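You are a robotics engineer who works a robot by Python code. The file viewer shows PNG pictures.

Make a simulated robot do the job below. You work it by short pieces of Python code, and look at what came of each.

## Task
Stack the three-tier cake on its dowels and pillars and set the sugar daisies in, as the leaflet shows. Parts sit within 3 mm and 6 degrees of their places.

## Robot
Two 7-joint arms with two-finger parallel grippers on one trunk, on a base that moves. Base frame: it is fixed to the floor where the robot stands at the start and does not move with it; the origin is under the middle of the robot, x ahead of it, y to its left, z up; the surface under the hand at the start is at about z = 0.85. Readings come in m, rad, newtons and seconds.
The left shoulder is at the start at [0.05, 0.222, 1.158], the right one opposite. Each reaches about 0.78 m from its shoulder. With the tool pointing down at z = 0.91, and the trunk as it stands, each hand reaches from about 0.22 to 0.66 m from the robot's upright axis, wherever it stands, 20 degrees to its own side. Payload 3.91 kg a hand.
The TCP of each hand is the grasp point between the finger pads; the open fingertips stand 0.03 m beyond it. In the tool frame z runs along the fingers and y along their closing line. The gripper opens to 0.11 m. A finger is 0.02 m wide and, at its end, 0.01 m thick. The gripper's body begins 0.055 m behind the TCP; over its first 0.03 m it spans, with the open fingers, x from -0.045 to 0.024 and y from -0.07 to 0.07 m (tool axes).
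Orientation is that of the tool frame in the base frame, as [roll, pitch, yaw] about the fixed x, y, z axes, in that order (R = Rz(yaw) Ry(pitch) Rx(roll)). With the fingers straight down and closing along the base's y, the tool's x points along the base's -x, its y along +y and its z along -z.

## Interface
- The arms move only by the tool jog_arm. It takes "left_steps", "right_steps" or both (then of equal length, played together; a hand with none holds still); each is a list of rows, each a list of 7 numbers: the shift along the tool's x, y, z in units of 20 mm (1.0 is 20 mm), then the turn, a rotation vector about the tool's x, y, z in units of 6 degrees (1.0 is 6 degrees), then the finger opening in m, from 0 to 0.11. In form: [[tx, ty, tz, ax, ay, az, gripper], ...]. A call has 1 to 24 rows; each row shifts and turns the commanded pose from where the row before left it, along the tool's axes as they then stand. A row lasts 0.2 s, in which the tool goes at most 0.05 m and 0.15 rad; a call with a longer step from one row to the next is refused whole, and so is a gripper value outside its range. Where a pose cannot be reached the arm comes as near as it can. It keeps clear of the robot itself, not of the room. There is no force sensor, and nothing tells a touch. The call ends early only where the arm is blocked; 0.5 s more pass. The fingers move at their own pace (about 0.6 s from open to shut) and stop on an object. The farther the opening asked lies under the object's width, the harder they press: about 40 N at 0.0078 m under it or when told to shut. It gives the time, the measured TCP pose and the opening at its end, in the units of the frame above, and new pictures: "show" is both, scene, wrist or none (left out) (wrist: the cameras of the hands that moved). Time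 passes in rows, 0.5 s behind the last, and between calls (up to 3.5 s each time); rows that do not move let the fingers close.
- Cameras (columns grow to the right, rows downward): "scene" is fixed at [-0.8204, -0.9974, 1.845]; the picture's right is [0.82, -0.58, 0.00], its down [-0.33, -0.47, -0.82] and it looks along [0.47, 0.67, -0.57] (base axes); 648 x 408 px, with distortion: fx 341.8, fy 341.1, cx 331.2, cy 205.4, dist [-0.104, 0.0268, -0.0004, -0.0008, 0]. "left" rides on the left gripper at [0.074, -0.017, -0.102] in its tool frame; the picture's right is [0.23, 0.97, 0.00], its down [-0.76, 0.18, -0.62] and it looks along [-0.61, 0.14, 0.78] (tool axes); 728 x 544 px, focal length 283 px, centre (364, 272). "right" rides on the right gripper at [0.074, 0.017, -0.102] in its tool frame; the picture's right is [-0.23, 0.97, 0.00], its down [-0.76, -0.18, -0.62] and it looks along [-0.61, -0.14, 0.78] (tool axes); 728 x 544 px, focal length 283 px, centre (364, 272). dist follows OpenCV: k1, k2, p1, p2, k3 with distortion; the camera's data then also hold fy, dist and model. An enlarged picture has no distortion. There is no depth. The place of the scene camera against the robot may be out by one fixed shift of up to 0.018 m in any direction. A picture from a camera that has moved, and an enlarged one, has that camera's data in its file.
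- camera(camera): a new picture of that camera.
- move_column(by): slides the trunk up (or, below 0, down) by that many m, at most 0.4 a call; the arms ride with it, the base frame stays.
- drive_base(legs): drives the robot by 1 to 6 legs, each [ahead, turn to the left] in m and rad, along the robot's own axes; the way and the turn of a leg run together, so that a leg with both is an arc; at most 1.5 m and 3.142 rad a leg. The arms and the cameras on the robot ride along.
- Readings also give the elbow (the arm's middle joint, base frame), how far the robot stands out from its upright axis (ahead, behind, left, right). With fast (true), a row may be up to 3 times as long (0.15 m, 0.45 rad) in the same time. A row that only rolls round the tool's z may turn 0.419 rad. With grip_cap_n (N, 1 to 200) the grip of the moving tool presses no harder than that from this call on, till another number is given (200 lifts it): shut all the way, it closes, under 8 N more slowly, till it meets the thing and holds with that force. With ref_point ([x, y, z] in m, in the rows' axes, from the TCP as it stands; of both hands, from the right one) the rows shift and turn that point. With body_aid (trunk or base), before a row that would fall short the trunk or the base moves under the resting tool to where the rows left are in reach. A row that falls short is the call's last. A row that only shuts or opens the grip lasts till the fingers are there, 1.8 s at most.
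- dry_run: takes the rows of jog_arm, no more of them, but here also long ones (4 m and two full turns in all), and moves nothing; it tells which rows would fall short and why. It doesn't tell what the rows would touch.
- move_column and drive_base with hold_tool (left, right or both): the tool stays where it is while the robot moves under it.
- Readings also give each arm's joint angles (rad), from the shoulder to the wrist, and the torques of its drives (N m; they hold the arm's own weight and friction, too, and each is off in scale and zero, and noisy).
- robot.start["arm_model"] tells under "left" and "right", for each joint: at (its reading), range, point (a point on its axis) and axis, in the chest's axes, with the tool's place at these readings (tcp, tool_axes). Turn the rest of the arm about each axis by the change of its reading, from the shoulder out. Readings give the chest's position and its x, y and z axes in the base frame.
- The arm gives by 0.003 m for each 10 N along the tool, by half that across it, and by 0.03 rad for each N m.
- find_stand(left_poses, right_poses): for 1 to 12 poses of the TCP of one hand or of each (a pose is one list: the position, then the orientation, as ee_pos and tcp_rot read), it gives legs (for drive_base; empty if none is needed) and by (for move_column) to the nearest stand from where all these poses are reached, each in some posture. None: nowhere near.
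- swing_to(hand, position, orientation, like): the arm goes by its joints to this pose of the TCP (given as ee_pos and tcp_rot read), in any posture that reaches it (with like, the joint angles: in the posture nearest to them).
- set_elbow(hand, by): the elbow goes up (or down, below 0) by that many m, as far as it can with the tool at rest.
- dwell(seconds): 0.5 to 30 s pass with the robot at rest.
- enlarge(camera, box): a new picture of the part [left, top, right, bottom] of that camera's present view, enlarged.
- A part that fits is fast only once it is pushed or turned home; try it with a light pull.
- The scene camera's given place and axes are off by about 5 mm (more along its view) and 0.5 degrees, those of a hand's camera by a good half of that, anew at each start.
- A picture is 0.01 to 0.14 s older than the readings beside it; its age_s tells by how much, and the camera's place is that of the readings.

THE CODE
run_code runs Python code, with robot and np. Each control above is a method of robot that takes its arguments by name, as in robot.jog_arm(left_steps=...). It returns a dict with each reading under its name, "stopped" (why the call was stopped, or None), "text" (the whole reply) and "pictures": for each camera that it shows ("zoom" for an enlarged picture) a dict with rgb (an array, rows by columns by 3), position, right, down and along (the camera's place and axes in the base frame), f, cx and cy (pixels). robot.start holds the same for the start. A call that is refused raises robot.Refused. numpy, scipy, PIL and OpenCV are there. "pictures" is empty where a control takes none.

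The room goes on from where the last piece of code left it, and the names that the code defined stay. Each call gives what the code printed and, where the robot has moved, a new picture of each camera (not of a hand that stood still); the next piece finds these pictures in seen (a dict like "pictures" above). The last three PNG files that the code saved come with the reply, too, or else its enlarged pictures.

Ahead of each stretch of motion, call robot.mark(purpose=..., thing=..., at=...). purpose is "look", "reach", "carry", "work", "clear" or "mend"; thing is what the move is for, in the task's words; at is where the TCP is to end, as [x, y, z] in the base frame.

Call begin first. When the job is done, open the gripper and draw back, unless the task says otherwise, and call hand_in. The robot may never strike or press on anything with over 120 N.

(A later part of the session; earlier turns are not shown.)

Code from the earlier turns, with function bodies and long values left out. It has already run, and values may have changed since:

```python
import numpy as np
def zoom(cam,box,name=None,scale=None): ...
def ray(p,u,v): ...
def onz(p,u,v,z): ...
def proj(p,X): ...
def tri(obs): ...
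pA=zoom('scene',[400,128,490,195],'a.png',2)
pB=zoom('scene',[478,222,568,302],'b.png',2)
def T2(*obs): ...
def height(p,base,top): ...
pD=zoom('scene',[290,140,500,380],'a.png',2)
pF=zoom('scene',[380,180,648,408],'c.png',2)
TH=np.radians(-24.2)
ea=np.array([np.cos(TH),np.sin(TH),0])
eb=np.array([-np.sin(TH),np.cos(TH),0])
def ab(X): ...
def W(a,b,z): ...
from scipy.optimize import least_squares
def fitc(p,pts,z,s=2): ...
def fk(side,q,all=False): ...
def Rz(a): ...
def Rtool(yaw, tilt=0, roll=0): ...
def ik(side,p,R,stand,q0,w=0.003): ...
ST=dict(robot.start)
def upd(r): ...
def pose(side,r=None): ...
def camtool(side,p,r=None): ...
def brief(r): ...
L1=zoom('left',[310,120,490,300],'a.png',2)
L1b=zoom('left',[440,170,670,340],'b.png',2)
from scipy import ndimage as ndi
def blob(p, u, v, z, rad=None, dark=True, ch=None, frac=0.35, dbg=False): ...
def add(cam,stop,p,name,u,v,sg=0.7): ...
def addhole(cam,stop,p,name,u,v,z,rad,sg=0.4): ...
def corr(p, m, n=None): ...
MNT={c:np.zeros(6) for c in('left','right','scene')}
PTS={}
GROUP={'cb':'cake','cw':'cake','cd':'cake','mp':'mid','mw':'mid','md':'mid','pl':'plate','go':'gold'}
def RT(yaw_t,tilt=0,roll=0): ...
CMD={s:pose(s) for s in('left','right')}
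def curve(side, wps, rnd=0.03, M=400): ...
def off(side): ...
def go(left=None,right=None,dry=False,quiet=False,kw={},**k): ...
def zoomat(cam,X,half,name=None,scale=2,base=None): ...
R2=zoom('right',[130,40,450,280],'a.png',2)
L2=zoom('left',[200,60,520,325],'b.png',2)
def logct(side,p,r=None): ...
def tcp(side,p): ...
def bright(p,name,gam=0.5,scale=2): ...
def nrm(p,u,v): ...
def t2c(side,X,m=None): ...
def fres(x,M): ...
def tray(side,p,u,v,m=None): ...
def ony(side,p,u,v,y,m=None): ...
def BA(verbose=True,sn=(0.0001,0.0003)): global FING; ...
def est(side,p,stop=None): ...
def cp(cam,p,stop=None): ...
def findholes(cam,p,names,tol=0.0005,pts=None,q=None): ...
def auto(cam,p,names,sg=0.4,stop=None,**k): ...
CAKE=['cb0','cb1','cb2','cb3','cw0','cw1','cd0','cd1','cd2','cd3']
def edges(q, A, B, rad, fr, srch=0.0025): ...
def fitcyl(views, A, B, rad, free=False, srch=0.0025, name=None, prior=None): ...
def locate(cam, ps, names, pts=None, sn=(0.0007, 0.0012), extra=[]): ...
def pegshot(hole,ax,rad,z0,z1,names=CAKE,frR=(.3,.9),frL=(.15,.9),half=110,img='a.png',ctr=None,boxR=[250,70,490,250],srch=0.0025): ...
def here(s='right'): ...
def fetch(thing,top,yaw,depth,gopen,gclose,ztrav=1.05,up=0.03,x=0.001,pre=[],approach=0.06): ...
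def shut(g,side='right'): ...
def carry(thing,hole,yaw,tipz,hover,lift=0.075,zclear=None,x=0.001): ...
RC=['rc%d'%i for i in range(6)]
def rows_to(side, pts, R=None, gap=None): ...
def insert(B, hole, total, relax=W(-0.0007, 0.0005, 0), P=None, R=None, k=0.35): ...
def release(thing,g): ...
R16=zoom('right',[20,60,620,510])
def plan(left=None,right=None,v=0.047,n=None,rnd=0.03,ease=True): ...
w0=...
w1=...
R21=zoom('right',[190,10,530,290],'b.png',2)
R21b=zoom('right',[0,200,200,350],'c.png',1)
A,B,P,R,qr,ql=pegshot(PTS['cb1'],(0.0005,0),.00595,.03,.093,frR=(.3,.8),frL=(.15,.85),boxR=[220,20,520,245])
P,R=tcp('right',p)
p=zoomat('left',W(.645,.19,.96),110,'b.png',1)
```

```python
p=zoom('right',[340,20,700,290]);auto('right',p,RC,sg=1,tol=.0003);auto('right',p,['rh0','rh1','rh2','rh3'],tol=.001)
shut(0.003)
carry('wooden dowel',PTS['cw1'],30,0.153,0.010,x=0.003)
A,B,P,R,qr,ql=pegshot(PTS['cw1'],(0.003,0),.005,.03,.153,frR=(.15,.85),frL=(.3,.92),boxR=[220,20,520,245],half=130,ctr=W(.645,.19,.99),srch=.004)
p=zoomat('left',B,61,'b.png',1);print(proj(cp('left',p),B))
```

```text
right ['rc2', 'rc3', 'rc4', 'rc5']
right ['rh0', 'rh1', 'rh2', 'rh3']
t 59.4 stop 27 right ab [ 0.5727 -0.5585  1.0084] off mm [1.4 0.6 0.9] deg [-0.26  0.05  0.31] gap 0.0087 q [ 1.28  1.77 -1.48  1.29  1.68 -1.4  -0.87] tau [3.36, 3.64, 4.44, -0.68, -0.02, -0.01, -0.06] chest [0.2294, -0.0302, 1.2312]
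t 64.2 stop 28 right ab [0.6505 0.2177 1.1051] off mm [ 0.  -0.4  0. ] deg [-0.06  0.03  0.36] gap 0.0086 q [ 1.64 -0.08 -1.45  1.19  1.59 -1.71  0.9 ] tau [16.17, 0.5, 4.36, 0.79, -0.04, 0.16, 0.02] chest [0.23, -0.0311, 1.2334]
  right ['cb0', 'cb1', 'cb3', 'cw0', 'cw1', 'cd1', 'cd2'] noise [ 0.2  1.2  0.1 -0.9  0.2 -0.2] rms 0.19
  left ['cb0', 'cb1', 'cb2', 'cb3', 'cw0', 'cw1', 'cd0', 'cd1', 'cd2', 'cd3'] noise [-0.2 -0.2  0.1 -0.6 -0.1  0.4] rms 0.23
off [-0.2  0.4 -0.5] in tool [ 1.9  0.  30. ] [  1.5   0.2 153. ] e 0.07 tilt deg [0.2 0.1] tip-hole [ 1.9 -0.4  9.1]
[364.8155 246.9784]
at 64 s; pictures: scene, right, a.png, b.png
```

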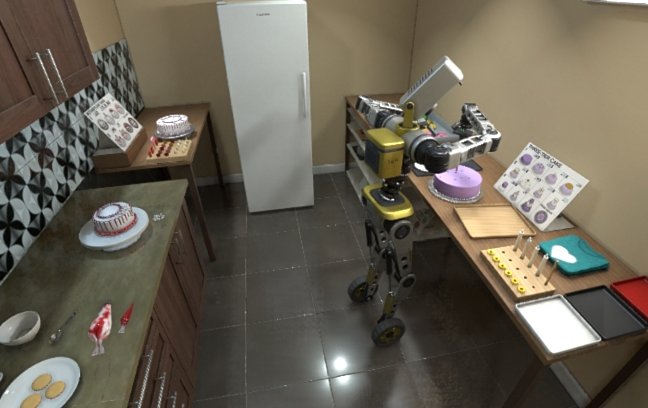

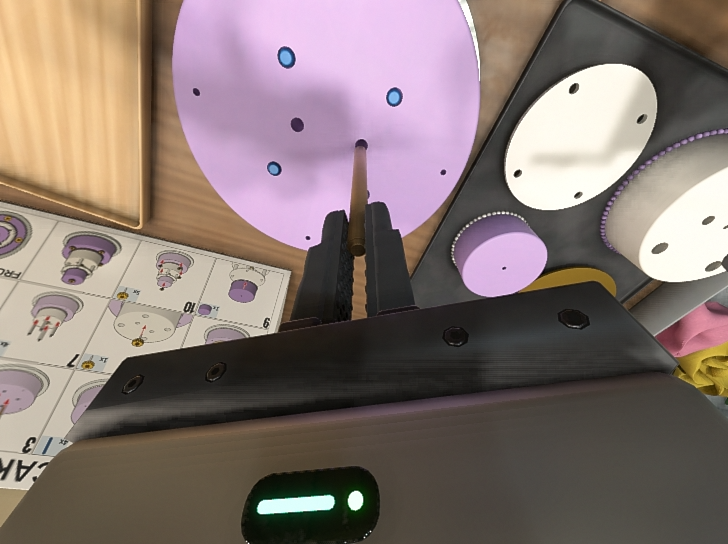

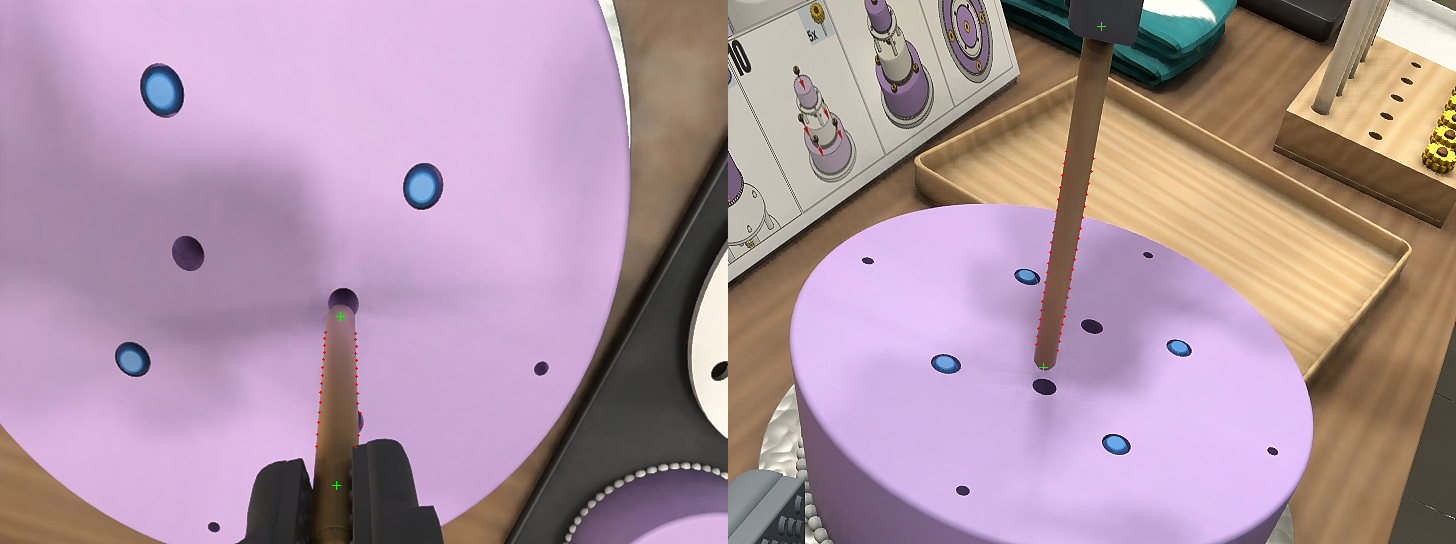

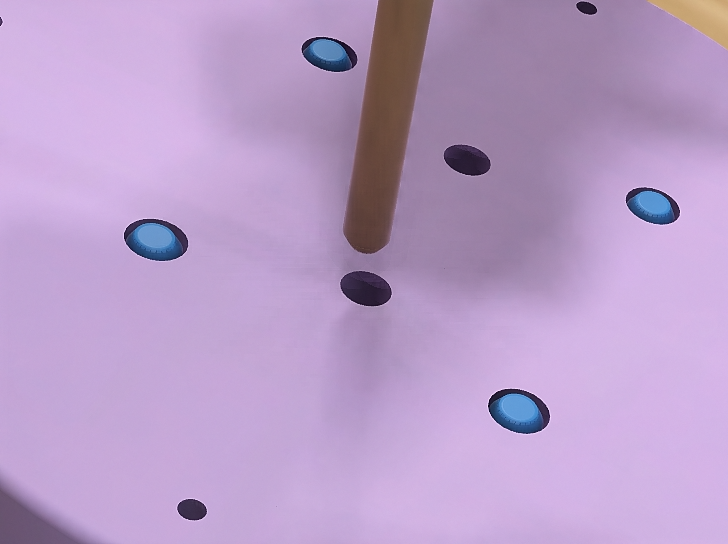

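```python
insert(B,PTS['cw1'],0.073,P=P)
assert off('right')[0][2]<3
robot.mark(purpose='work',thing='wooden dowel',at=list(here()-[0,0,.011]))
rows_to('right',[here()-[0,0,.007],here()-[0,0,.011]])
p=zoom('right',[260,130,460,300]);bright(p,'a.png',.7,1);print(ab(tcp('right',p)[0]-here())*1000)
```

```text
t 66.1 stop 29 ab [0.6472 0.2192 1.0234] off [-1.5  0.7  0.4] [-0.06  0.03  0.36] gap 0.0086 tau [15.39, -0.4, 4.34, 1.04, -0.06, 0.16, 0.02]
t 66.8 stop 30 ab [0.6488 0.2175 1.0149] off [ 0.  -1.   2.9] [-0.03 -0.35  0.25] gap 0.0086 tau [14.34, -1.7, 3.58, 1.04, 0.16, 0.3, 0.04]
[-1.2101 -0.1387  2.1152]
at 67 s; pictures: scene, right, a.png
```

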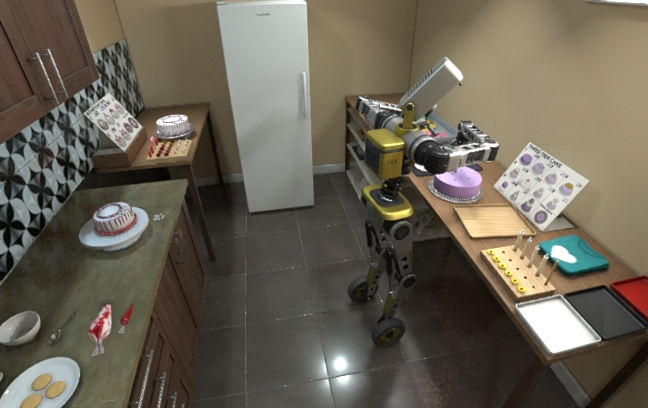

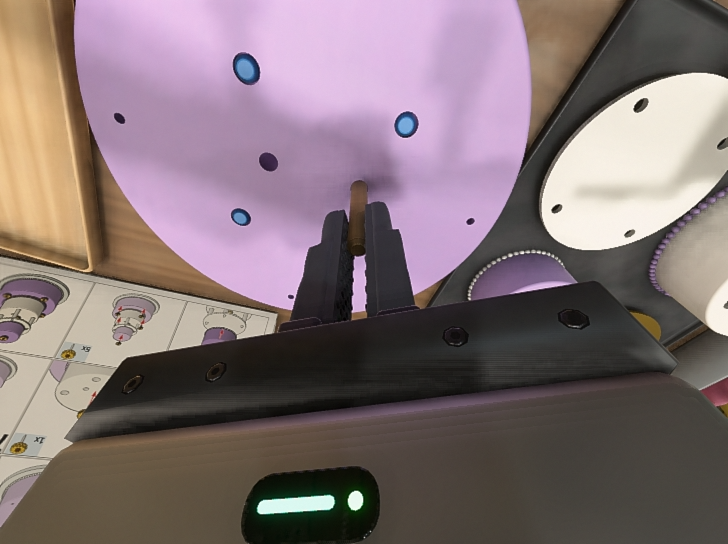

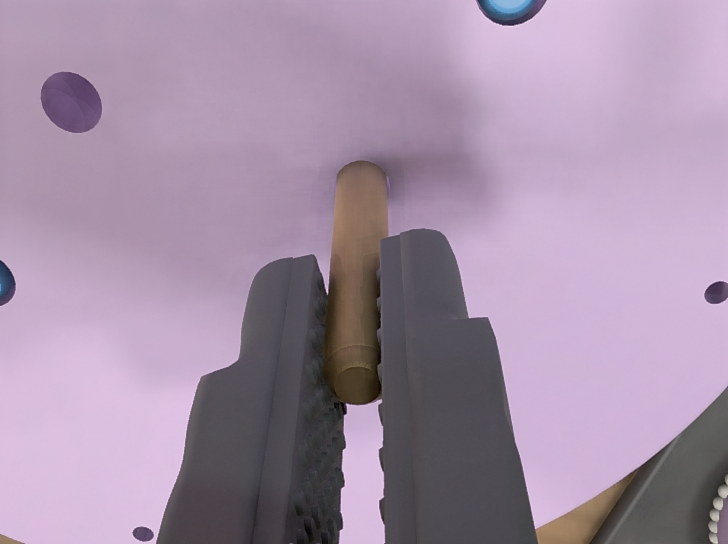

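```python
release('wooden dowel',0.024)
OFFR=W(.001,.0003,.0005)
fetch('wooden dowel',PTS['rw1'],30,0.026,0.026,0.003,up=0.05,ztrav=1.08,approach=0.055)
p=zoom('right',[260,130,460,300]);bright(p,'a.png',.7,1)
P,R=tcp('right',p);print('dowel in tool',R.T@(PTS['rw1']-P)*1000)
p=zoomat('left',W(.645,.19,.96),110,'b.png',1)
```

```text
t 72.4 stop 32 right ab [ 0.6247 -0.5611  1.0078] off mm [-0.2 -1.   0.3] deg [-0.24 -0.    0.14] gap 0.0258 q [ 1.25  1.59 -1.38  1.07  1.63 -1.46 -0.89] tau [5.33, 4.37, 4.24, -0.09, -0.05, 0.05, -0.03] chest [0.2298, -0.0306, 1.2291]
dowel in tool [-1.2056  0.4244  2.5898]
at 72 s; pictures: scene, right, a.png, b.png
```

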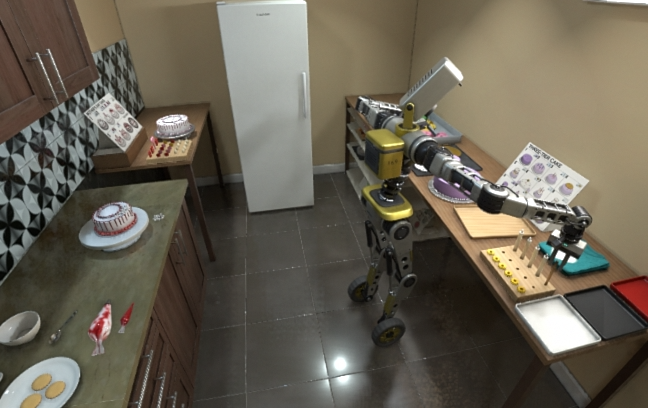

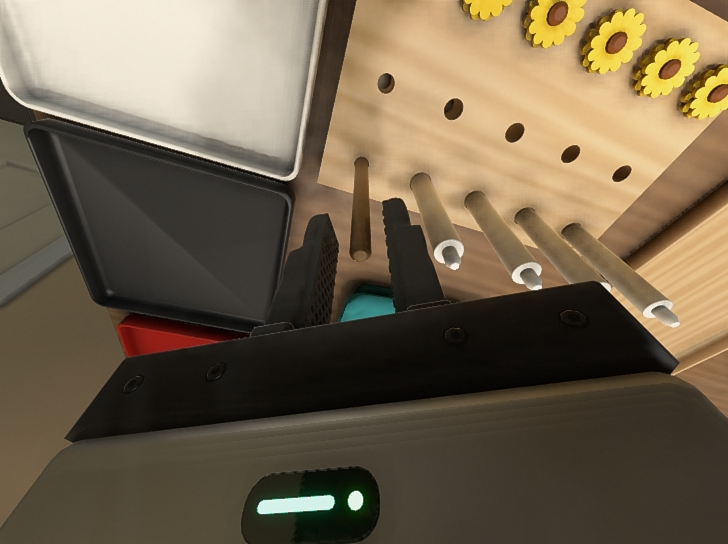

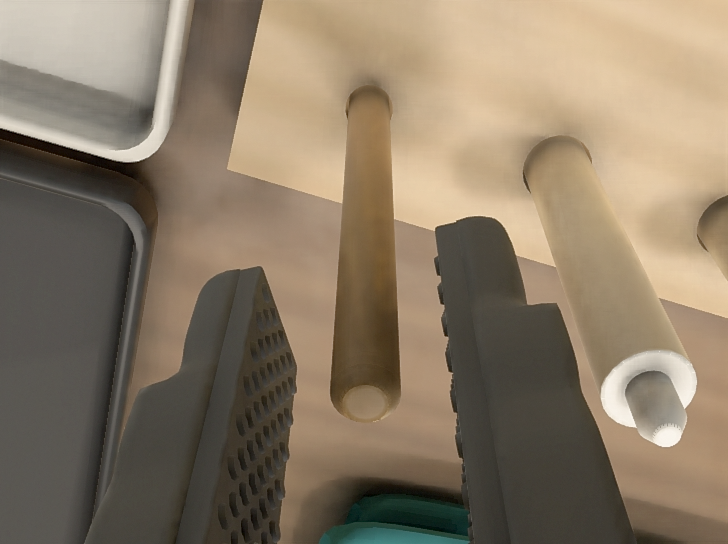

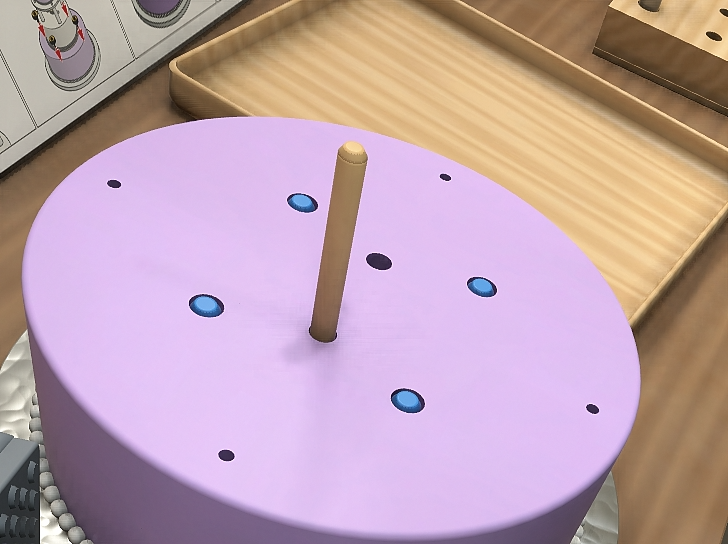

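```python
R32=zoom('right',[370,60,720,340],'b.png',2);auto('right',R32,['rh0','rh1','rh2','rh3'],tol=.001)
shut(0.003)
Rc=RT(30);hov=PTS['cw0']-Rc@np.array([-.001,0,0.151+0.009])-W(-.0003,.0008,0);P0=here();a1=ab(hov)
robot.mark(purpose='carry',thing='wooden dowel',at=list(hov))
go(right=[(P0+[0,0,.065],None),(W(.565,-.535,1.115),None),(W(.565,-.32,1.13),None),(W(a1[0],a1[1]-.03,1.13),Rc),(hov+[0,0,.012],Rc),(hov,Rc)],rnd=0.018)
A,B,P,R,qr,ql=pegshot(PTS['cw0'],(-0.001,0),.005,.03,.151,frR=(.15,.85),frL=(.3,.92),boxR=[220,20,520,245],half=130,ctr=W(.645,.19,.99),srch=.004)
```

```text
right ['rh0', 'rh1', 'rh2', 'rh3']
t 73.2 stop 33 right ab [ 0.6254 -0.5612  1.0087] off mm [ 0.5 -1.1  1.2] deg [-0.24 -0.    0.14] gap 0.0087 q [ 1.26  1.59 -1.38  1.07  1.63 -1.46 -0.89] tau [5.67, 4.76, 4.16, -0.14, -0.02, 0.06, -0.1] chest [0.2297, -0.0306, 1.229]
t 78.1 stop 34 right ab [0.6437 0.1609 1.1027] off mm [-2.6  0.1  0.2] deg [-0.24 -0.    0.14] gap 0.0087 q [ 1.66  0.13 -1.48  1.45  1.65 -1.69  0.96] tau [15.7, 0.49, 4.89, 0.35, -0.06, 0.05, 0.01] chest [0.2285, -0.0312, 1.2301]
  right ['cb0', 'cb1', 'cb2', 'cb3', 'cw0', 'cw1', 'cd1', 'cd3'] noise [ 0.5  0.4 -0.1 -0.4  0.7 -0. ] rms 0.34
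  left ['cb0', 'cb1', 'cb2', 'cb3', 'cw0', 'cw1', 'cd0', 'cd1', 'cd2', 'cd3'] noise [-0.2 -0.2  0.2 -0.5 -0.   0.5] rms 0.23
off [-1.1  1.4 -0.3] in tool [-0.5  0.1 30. ] [ -0.9   0.2 151. ] e 0.09 tilt deg [ 0.1 -0.1] tip-hole [-1.1  0.   8.7]
at 78 s; pictures: scene, right, b.png, a.png
```

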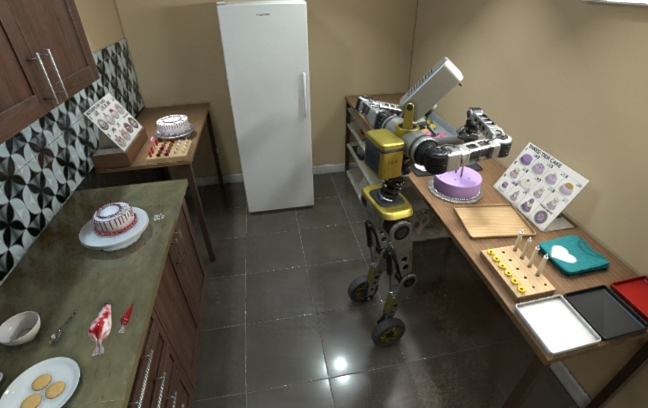

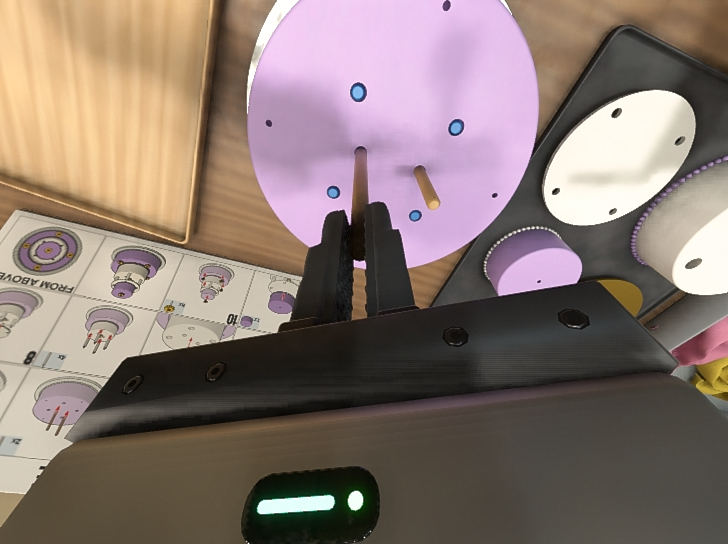

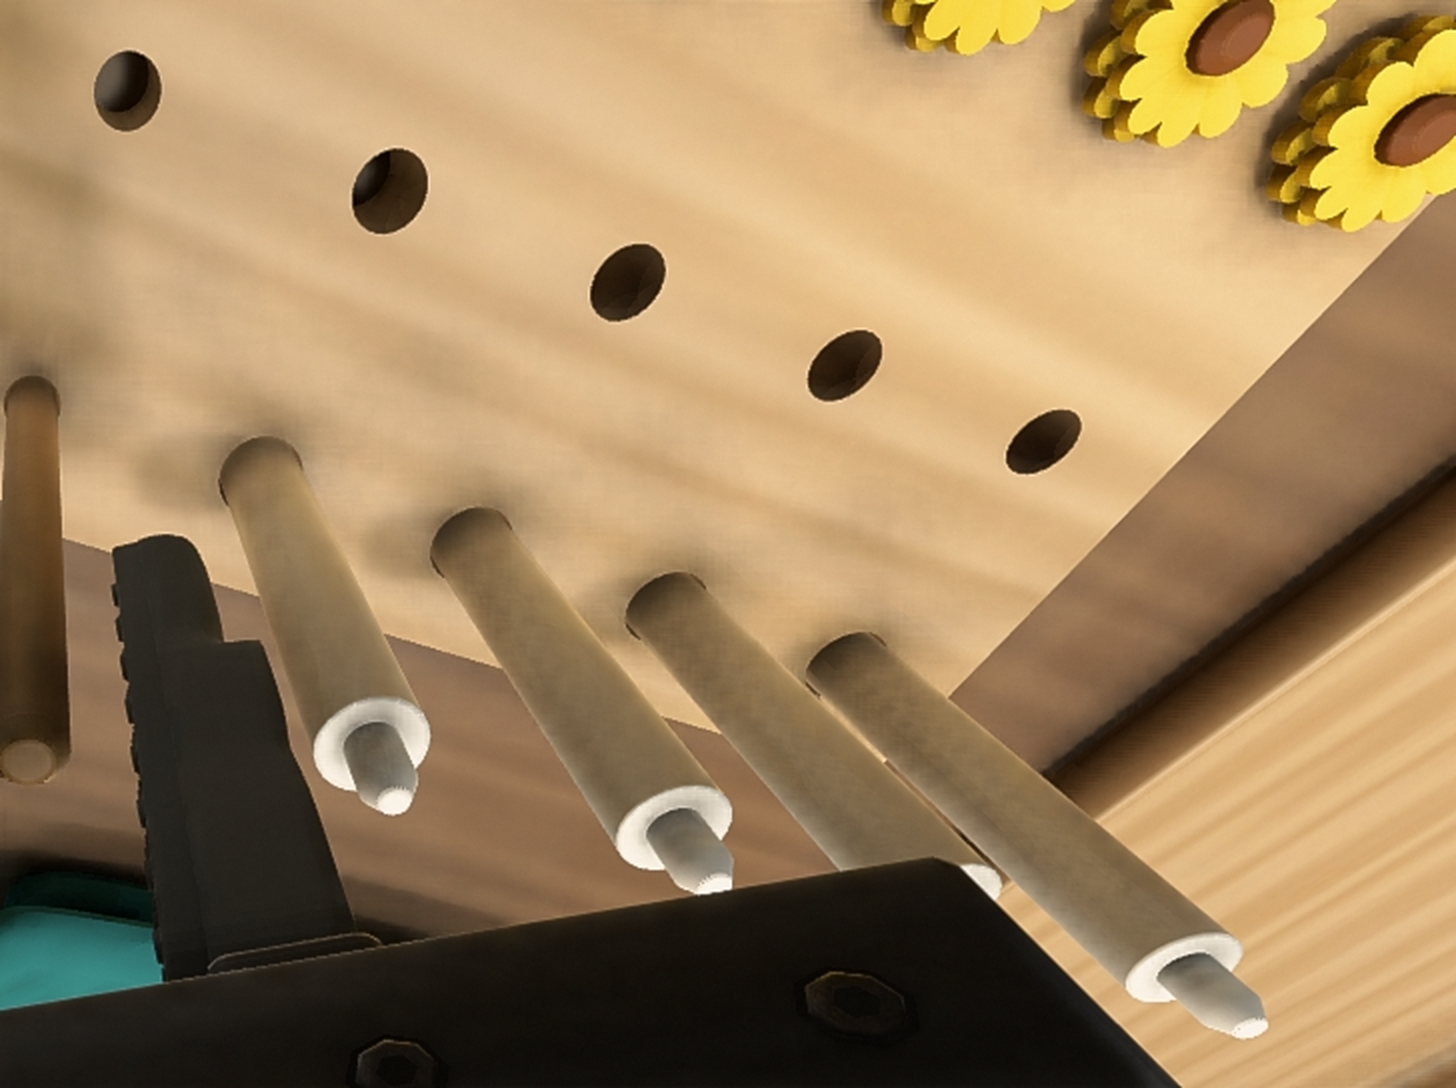

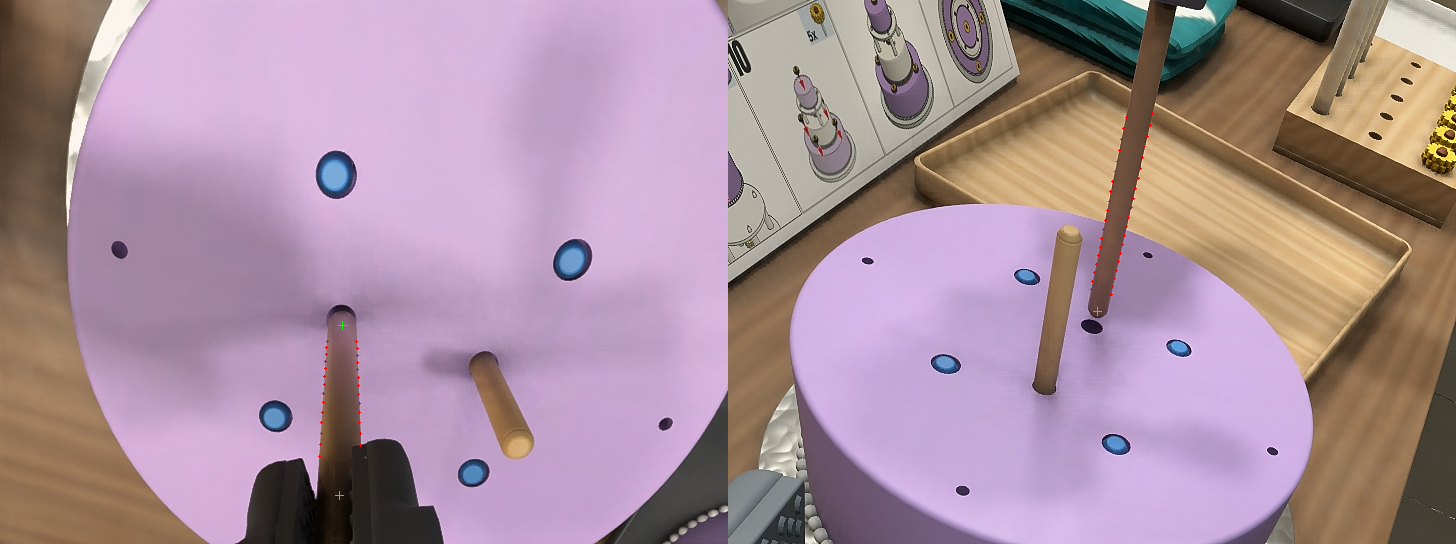

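```python
for n,(u,v) in dict(rp3=(394,801),rp2=(714,886),rp0=(1250,1028)).items(): add('right',32,R32,n,u/2,v/2,1.2)
add('scene',0,pB,'rp0',625/2,79/2,1)
insert(B,PTS['cw0'],0.083,P=P)
release('wooden dowel',0.024)
BA(['rp','go','pl','td','md','mw'],sn=(0.0005,0.001))
def rim(q,C,rad,th=None,srch=0.004,z=None):
    # circle fit on plane z of a part's outline
    im=ndi.gaussian_filter(q['rgb'].astype(float),(0.8,0.8,0));C=C.copy();th=np.radians(np.arange(0,360,3.)) if th is None else np.radians(th)
    for it in range(2):
        pts=[]
        for t in th:
            rr=np.linspace(rad-srch,rad+srch,81);e=np.cos(t)*ea+np.sin(t)*eb;uv=proj(q,C+rr[:,None]*e)
            if uv.min()<2 or uv[:,0].max()>im.shape[1]-2 or uv[:,1].max()>im.shape[0]-2: continue
            val=np.stack([ndi.map_coordinates(im[...,c],[uv[:,1]-.5,uv[:,0]-.5],order=1) for c in range(3)],-1)
            g=np.linalg.norm(ndi.gaussian_filter1d(val,1.5,axis=0,order=1),axis=1);pts.append((C+rr[g.argmax()]*e)[:2])
        pts=np.array(pts);s=least_squares(lambda x:np.linalg.norm(pts-x[:2],axis=1)-x[2],[C[0],C[1],rad],loss='cauchy',f_scale=0.0002,x_scale=1e-3)
        C[:2]=s.x[:2];rad=s.x[2];srch=0.002
    return C,rad,np.median(np.abs(s.fun))
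q=cp('left',L2,2)
for nm,C,r0 in [('plate',np.mean([PTS['pl%d'%i] for i in range(4)],0),.075),('gold',(PTS['go0']+PTS['go1'])/2,.086),('mid',PTS['md'],.08),('top',PTS['td'],.054)]:
    c,r_,e=rim(q,C,r0);print(nm,ab(C),ab(c),r_,e)
print('cake',rim(cp('left',L1,1),(PTS['cw0']+PTS['cw1'])/2,.13))
```

```text
t 80.1 stop 35 ab [0.6458 0.1615 1.0149] off [-1.5  0.5  4.1] [-0.24 -0.34  0.25] gap 0.0087 tau [11.61, -0.73, 2.45, 0.95, 0.13, 0.23, 0.02]
rms 0.31 cost 62.9 bad [] finger [10.7511 -8.7245 28.1325  0.6442] [0.3927 0.4285 0.7259 0.1762]
left [-3.   3.6  4.   0.5  4.   6.9] +- [0.2 0.5 0.6 1.1 1.2 0.8]
right [ 2.   1.3  4.4 -4.3  1.4  6.5] +- [0.2 0.5 0.6 1.3 0.9 0.8]
scene [-1.6  4.8 14.2  9.4  2.7  6.7] +- [2.3 2.  1.6 0.9 1.1 1.2]
go0 ab [0.8204 0.5893 0.8686] +- [1.5 1.  1.4]
go1 ab [0.8213 0.6455 0.8686] +- [1.6 1.1 1.4]
md ab [0.6156 0.6384 0.9245] +- [0.7 0.8 0.8]
mw0 ab [0.6152 0.6103 0.9245] +- [0.7 0.7 0.8]
mw1 ab [0.616  0.6665 0.9245] +- [0.7 0.8 0.8]
pl0 ab [0.5525 0.4115 0.8693] +- [0.4 0.4 0.7]
pl1 ab [0.5539 0.5007 0.8693] +- [0.5 0.5 0.8]
pl2 ab [0.6432 0.4994 0.8693] +- [0.5 0.5 0.8]
pl3 ab [0.6418 0.4101 0.8693] +- [0.5 0.4 0.8]
rp0 ab [ 0.6276 -0.3605  0.9934] +- [0.8 0.6 0.7]
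rp1 ab [ 0.6264 -0.4106  0.9935] +- [0.5 0.5 0.7]
rp2 ab [ 0.6262 -0.4606  0.9934] +- [0.5 0.4 0.7]
rp3 ab [ 0.6254 -0.5108  0.9935] +- [0.5 0.4 0.7]
td ab [0.7477 0.4451 0.9095] +- [0.7 0.5 0.9]
plate [0.5978 0.4554 0.8693] [0.5979 0.4554 0.8693] 0.07619785837162497 5.865899033399846e-05
gold [0.8209 0.6174 0.8686] [0.8207 0.6172 0.8686] 0.08816973990114053 0.0001883094090604845
mid [0.6156 0.6384 0.9245] [0.6155 0.6369 0.9245] 0.082509029758431 0.00016610507329655605
top [0.7477 0.4451 0.9095] [0.7468 0.4446 0.9095] 0.05355926032970466 0.00010670006782487196
cake (array([ 0.6696, -0.0904,  0.9425]), np.float64(0.12725257250477645), np.float64(0.0007712178064595426))
at 81 s; pictures: scene, right
```

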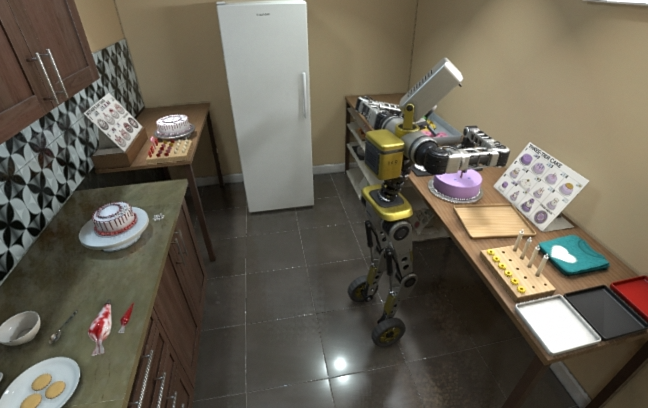

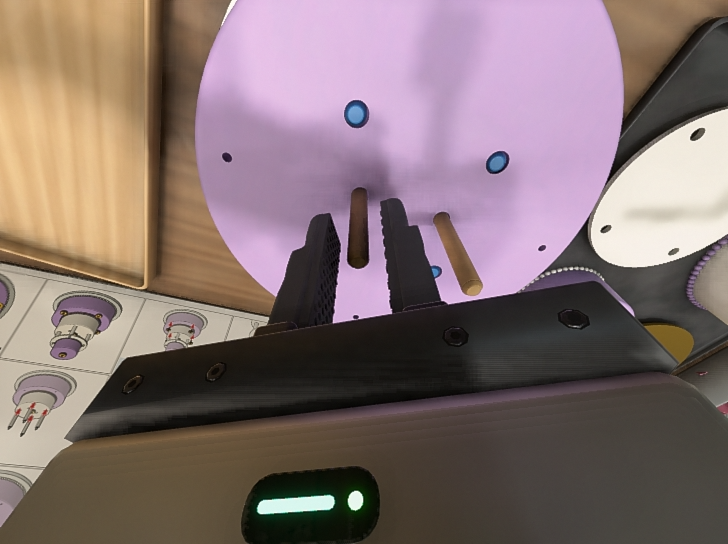

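```python
pH=zoom('scene',[330,165,470,355],'a.png',2)
lH=zoom('left',[480,120,728,360],'b.png',1)
q=cp('scene',pA)
print('bin',ab(onz(q,845/2,187/2,.85)),ab(onz(q,5/2,262/2,.85)),ab(height(q,onz(q,845/2,187/2,.85),(850/2,92/2))))
print('tray',[ab(onz(q,u/2,v/2,.858)) for u,v in [(295,590),(762,211),(60,272),(1075,468)]])
q=cp('left',L1b,1);print('tray',[ab(onz(q,u/2,v/2,.858)) for u,v in [(545,38),(1424,470),(1300,580)]])
q=cp('scene',pD);print('leg',ab(onz(q,598/2,362/2,0)),'shelf',ab(onz(q,585/2,345/2,0.02)),ab(onz(q,525/2,225/2,0.02)))
def ony_w(q,u,v,y):
    o,d=ray(q,u/2,v/2);return o+d*(y-o[1])/d[1]
print('knee',ony_w(q,610,493,-.16),ony_w(q,627,490,-.16),'hip motor',ony_w(q,530,395,-.17),'wheel',ony_w(q,540,695,-.2),onz(q,540/2,695/2,.11))
print('table edge',[ab(onz(cp('scene',pF),u/2,v/2,.85)) for u,v in [(836,642),(445,122)]],ab(onz(cp('left',L2,2),1328/2,300/2,.85)))
```

```text
bin [1.0146 0.7676 0.85  ] [0.4929 0.7711 0.85  ] [1.007  0.7727 0.9081]
tray [array([0.494 , 0.3658, 0.858 ]), array([0.9392, 0.7301, 0.858 ]), array([0.5119, 0.7357, 0.858 ]), array([0.9377, 0.4033, 0.858 ])]
tray [array([0.493 , 0.3651, 0.858 ]), array([0.4997, 0.731 , 0.858 ]), array([0.5456, 0.7353, 0.858 ])]
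leg [0.4775 0.7066 0.    ] shelf [0.4574 0.752  0.02  ] [0.4537 1.2888 0.02  ]
knee [ 0.1331 -0.16    0.4667] [ 0.1731 -0.16    0.4477] hip motor [-0.0627 -0.17    0.7946] wheel [-0.0227 -0.2     0.1084] [-0.0235 -0.2007  0.11  ]
table edge [array([ 0.4233, -0.8309,  0.85  ]), array([ 0.4402, -0.0153,  0.85  ])] [0.4488 0.4911 0.85  ]
at 81 s; pictures: a.png, b.png
```

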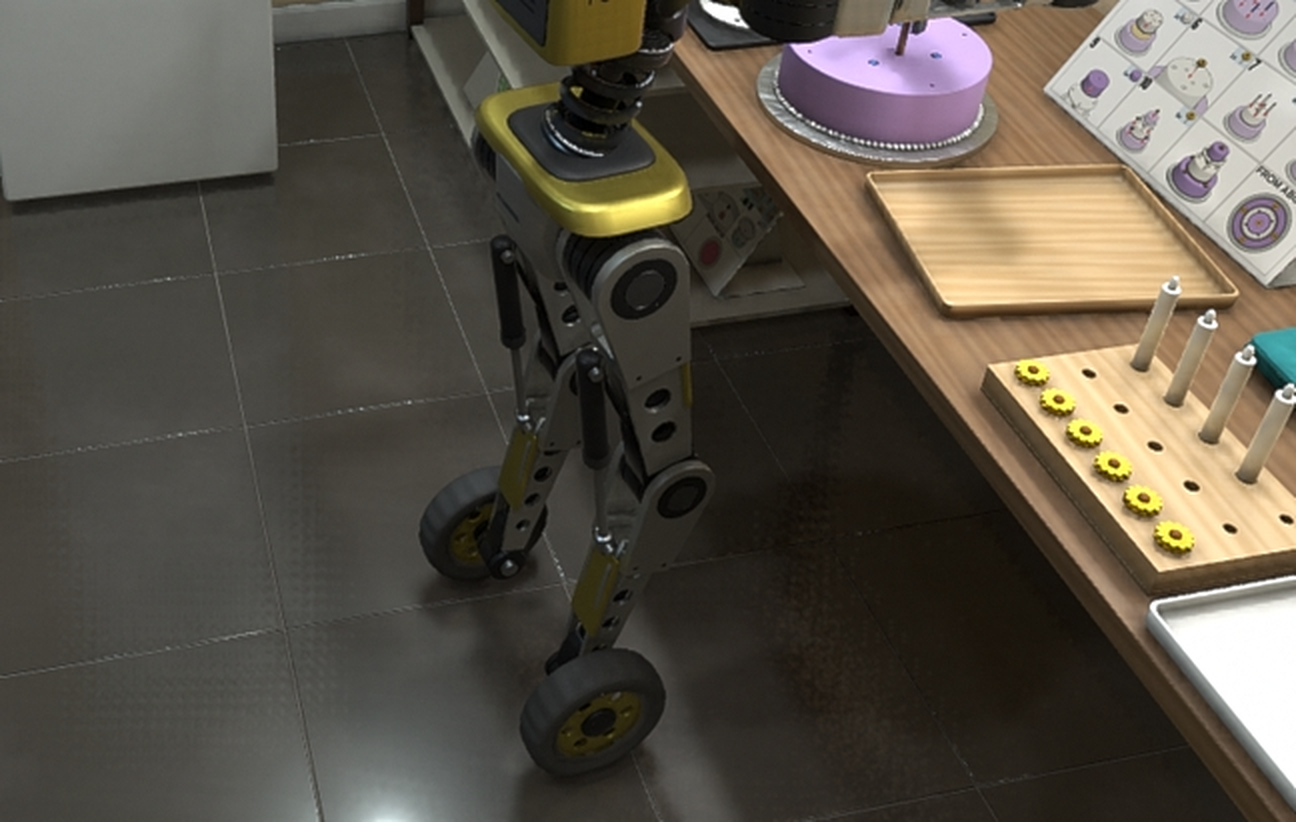

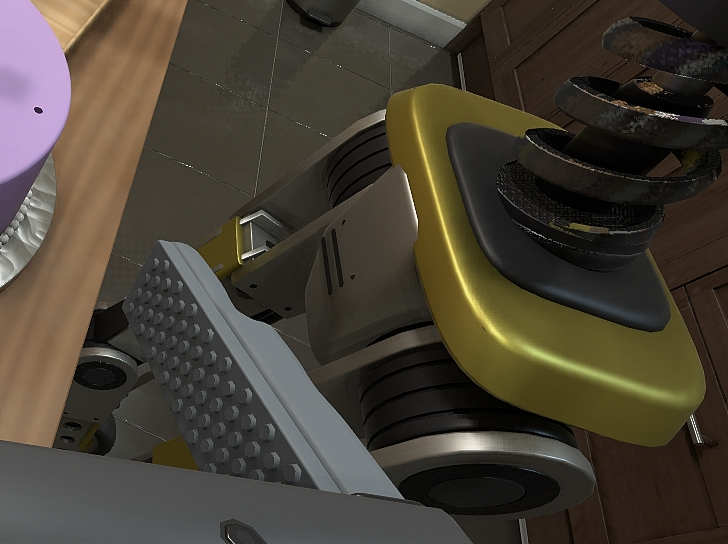

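```python
q=cp('scene',pD);print('fridge',ab(onz(q,160/2,240/2,.02)),ab(onz(q,369/2,219/2,.02)))
gC=(PTS['go0']+PTS['go1'])/2;mC=PTS['md'];cC=(PTS['cw0']+PTS['cw1'])/2
qL0=np.array([1.6,.6,-1.5,1.4,-1.45,1.6,-1.3]);qR0=np.array([1.5,.4,-1.5,1.4,1.45,-1.6,-.3])
for (a,b,h,zc) in [(0.31,0.42,5,1.23),(0.31,0.42,5,1.19),(0.32,0.425,4,1.21)]:
    P=W(a,b,0);st=(P[0],P[1],TH+np.radians(h),zc);print('stand',a,b,h,zc)
    for n,C,z in [('gold',gC,.889),('goldup',gC,1.0),('mid',mC,.9),('midup',mC,1.07),('cakeup',cC,1.075),('cake',cC,.973)]:
        C=np.r_[C[:2],z]
        ql,el,_=ik('left',C+0.097*eb,RT(90),st,qL0);qr,er,_=ik('right',C-0.097*eb,RT(90),st,qR0);print(' ',n,ql.round(2),round(el,4),qr.round(2),round(er,4))
```

```text
fridge [-0.5733  1.4271  0.02  ] [0.0203 1.4106 0.02  ]
stand 0.31 0.42 5 1.23
  gold [ 1.31  0.63 -1.65  1.18 -1.68  1.28 -1.08] 0.0 [ 1.27 -0.17 -1.6   0.7   1.36 -1.36 -0.59] 0.0002
  goldup [ 1.5   0.7  -1.6   1.32 -1.6   1.49 -1.04] 0.0 [ 1.46 -0.09 -1.52  0.9   1.45 -1.55 -0.49] 0.0001
  mid [ 1.25  1.23 -1.73  2.12 -1.92  1.24 -0.71] 0.0001 [ 1.21 -0.03 -1.69  1.6   1.2  -1.49  0.19] 0.0
  midup [ 1.61  1.32 -1.5   2.24 -1.49  1.65 -0.73] 0.0001 [ 1.56 -0.04 -1.46  1.71  1.57 -1.68  0.27] 0.0
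  cakeup [ 1.68 -0.26 -1.56  1.4  -1.46  1.57  0.  ] 0.0001 [ 1.57  1.56 -1.43  2.24  1.66 -1.68 -0.8 ] 0.0001
  cake [ 1.42 -0.26 -1.65  1.38 -1.71  1.5  -0.  ] 0.0001 [ 1.37  1.54 -1.63  2.22  1.41 -1.37 -0.79] 0.0001
stand 0.31 0.42 5 1.19
  gold [ 1.38  0.67 -1.63  1.25 -1.66  1.35 -1.06] 0.0 [ 1.34 -0.13 -1.58  0.8   1.39 -1.43 -0.54] 0.0001
  goldup [ 1.57  0.71 -1.57  1.33 -1.57  1.57 -1.04] 0.0 [ 1.53 -0.09 -1.49  0.91  1.48 -1.61 -0.49] 0.0001
  mid [ 1.34  1.28 -1.69  2.18 -1.83  1.33 -0.72] 0.0001 [ 1.28 -0.03 -1.64  1.66  1.28 -1.54  0.22] 0.0
  midup [ 1.7   1.3  -1.44  2.21 -1.39  1.75 -0.72] 0.0001 [ 1.65 -0.04 -1.41  1.69  1.67 -1.72  0.26] 0.0
  cakeup [ 1.79 -0.26 -1.52  1.38 -1.37  1.6  -0.01] 0.0001 [ 1.64  1.53 -1.35  2.21  1.75 -1.8  -0.79] 0.0001
  cake [ 1.52 -0.26 -1.62  1.41 -1.61  1.53  0.01] 0.0001 [ 1.45  1.57 -1.55  2.24  1.51 -1.49 -0.8 ] 0.0001
stand 0.32 0.425 4 1.21
  gold [ 1.34  0.71 -1.64  1.31 -1.68  1.31 -1.02] 0.0 [ 1.3  -0.13 -1.6   0.83  1.37 -1.4  -0.52] 0.0001
  goldup [ 1.54  0.76 -1.58  1.41 -1.59  1.53 -0.99] 0.0 [ 1.49 -0.08 -1.51  0.97  1.47 -1.58 -0.46] 0.0001
  mid [ 1.28  1.3  -1.72  2.21 -1.9   1.28 -0.68] 0.0001 [ 1.24 -0.04 -1.67  1.67  1.23 -1.52  0.23] 0.0001
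  midup [ 1.66  1.35 -1.47  2.29 -1.43  1.7  -0.7 ] 0.0001 [ 1.6  -0.05 -1.43  1.74  1.63 -1.7   0.29] 0.0
  cakeup [ 1.74 -0.25 -1.54  1.42 -1.41  1.58  0.04] 0.0001 [ 1.61  1.56 -1.39  2.24  1.71 -1.74 -0.81] 0.0001
  cake [ 1.47 -0.26 -1.63  1.43 -1.67  1.52  0.05] 0.0001 [ 1.41  1.57 -1.59  2.25  1.45 -1.43 -0.81] 0.0001
at 81 s; pictures: none, as the robot has not moved
```

```python
def basepose():
    x,y,h=ST['robot x, y, heading'];return np.array([x,y,0.]),h
S2=(W(.315,.425,0),TH+np.radians(4.5))
def back(P,R,S):
    b,h=basepose();Rr=Rz(h-S[1]);return b+Rr@(P-S[0]),Rr@R
def ride(b0,h0):
    b,h=basepose();Rr=Rz(h-h0)
    for s in CMD: CMD[s]=(b+Rr@(CMD[s][0]-b0),Rr@CMD[s][1])
C=np.r_[gC[:2],1.07]-0.02*ea
pl_,Rl_=back(C+0.105*eb,RT(90),S2);pr_,Rr_=back(C-0.103*eb,RT(90),S2);print(ab(pl_),ab(pr_))
wr=[(here()+[0,0,.058],None),(pr_,Rr_,0.07)]
wl=[(W(.62,.45,1.09),RT(100,-35)),(pl_,Rl_,0.07)]
go(left=wl,right=wr,dry=True,rnd=0.012)
```

```text
[0.6866 0.3992 1.07  ] [0.702  0.1917 1.07  ]
12 rows; every row is in reach
at 81 s; pictures: scene
```

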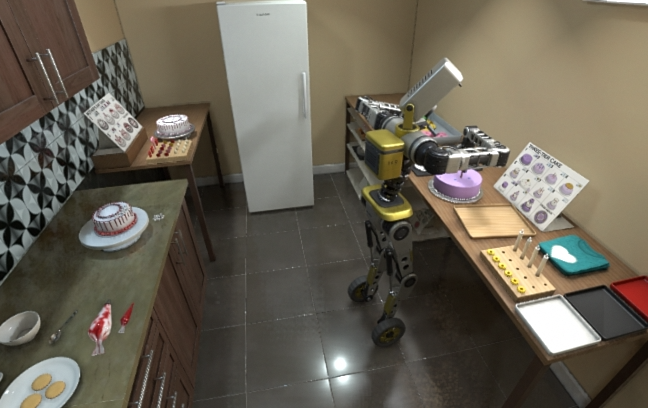

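```python
robot.mark(purpose='reach',thing='gold cake board',at=list(C))
go(left=wl,right=wr,rnd=0.012)
Ra=zoom('right',[280,0,680,300],'a.png',1.5);La=zoom('left',[180,0,680,375],'b.png',1.5);Ca=zoom('scene',[420,150,500,205],'c.png',1.5)
```

```text
t 84.0 stop 37 left ab [0.6875 0.3984 1.0703] off mm [ 0.8 -0.7  0.3] deg [ 0.05  0.04 -0.1 ] gap 0.0703 q [ 1.73  0.79 -1.72  1.46 -1.45  1.56 -0.99] tau [14.57, -1.19, 5.85, -0.32, 0.03, 0.02, 0.01] chest [0.2288, -0.0318, 1.2276]
t 84.0 stop 37 right ab [0.7016 0.1918 1.0706] off mm [-0.3  0.1  0.6] deg [ 0.01 -0.15  0.08] gap 0.0697 q [ 1.62 -0.02 -1.54  1.08  1.6  -1.62 -0.39] tau [16.98, 0.42, 3.88, 0.23, -0.01, 0.0, 0.04] chest [0.2288, -0.0318, 1.2276]
at 84 s; pictures: scene, right, left, a.png, b.png, c.png
```

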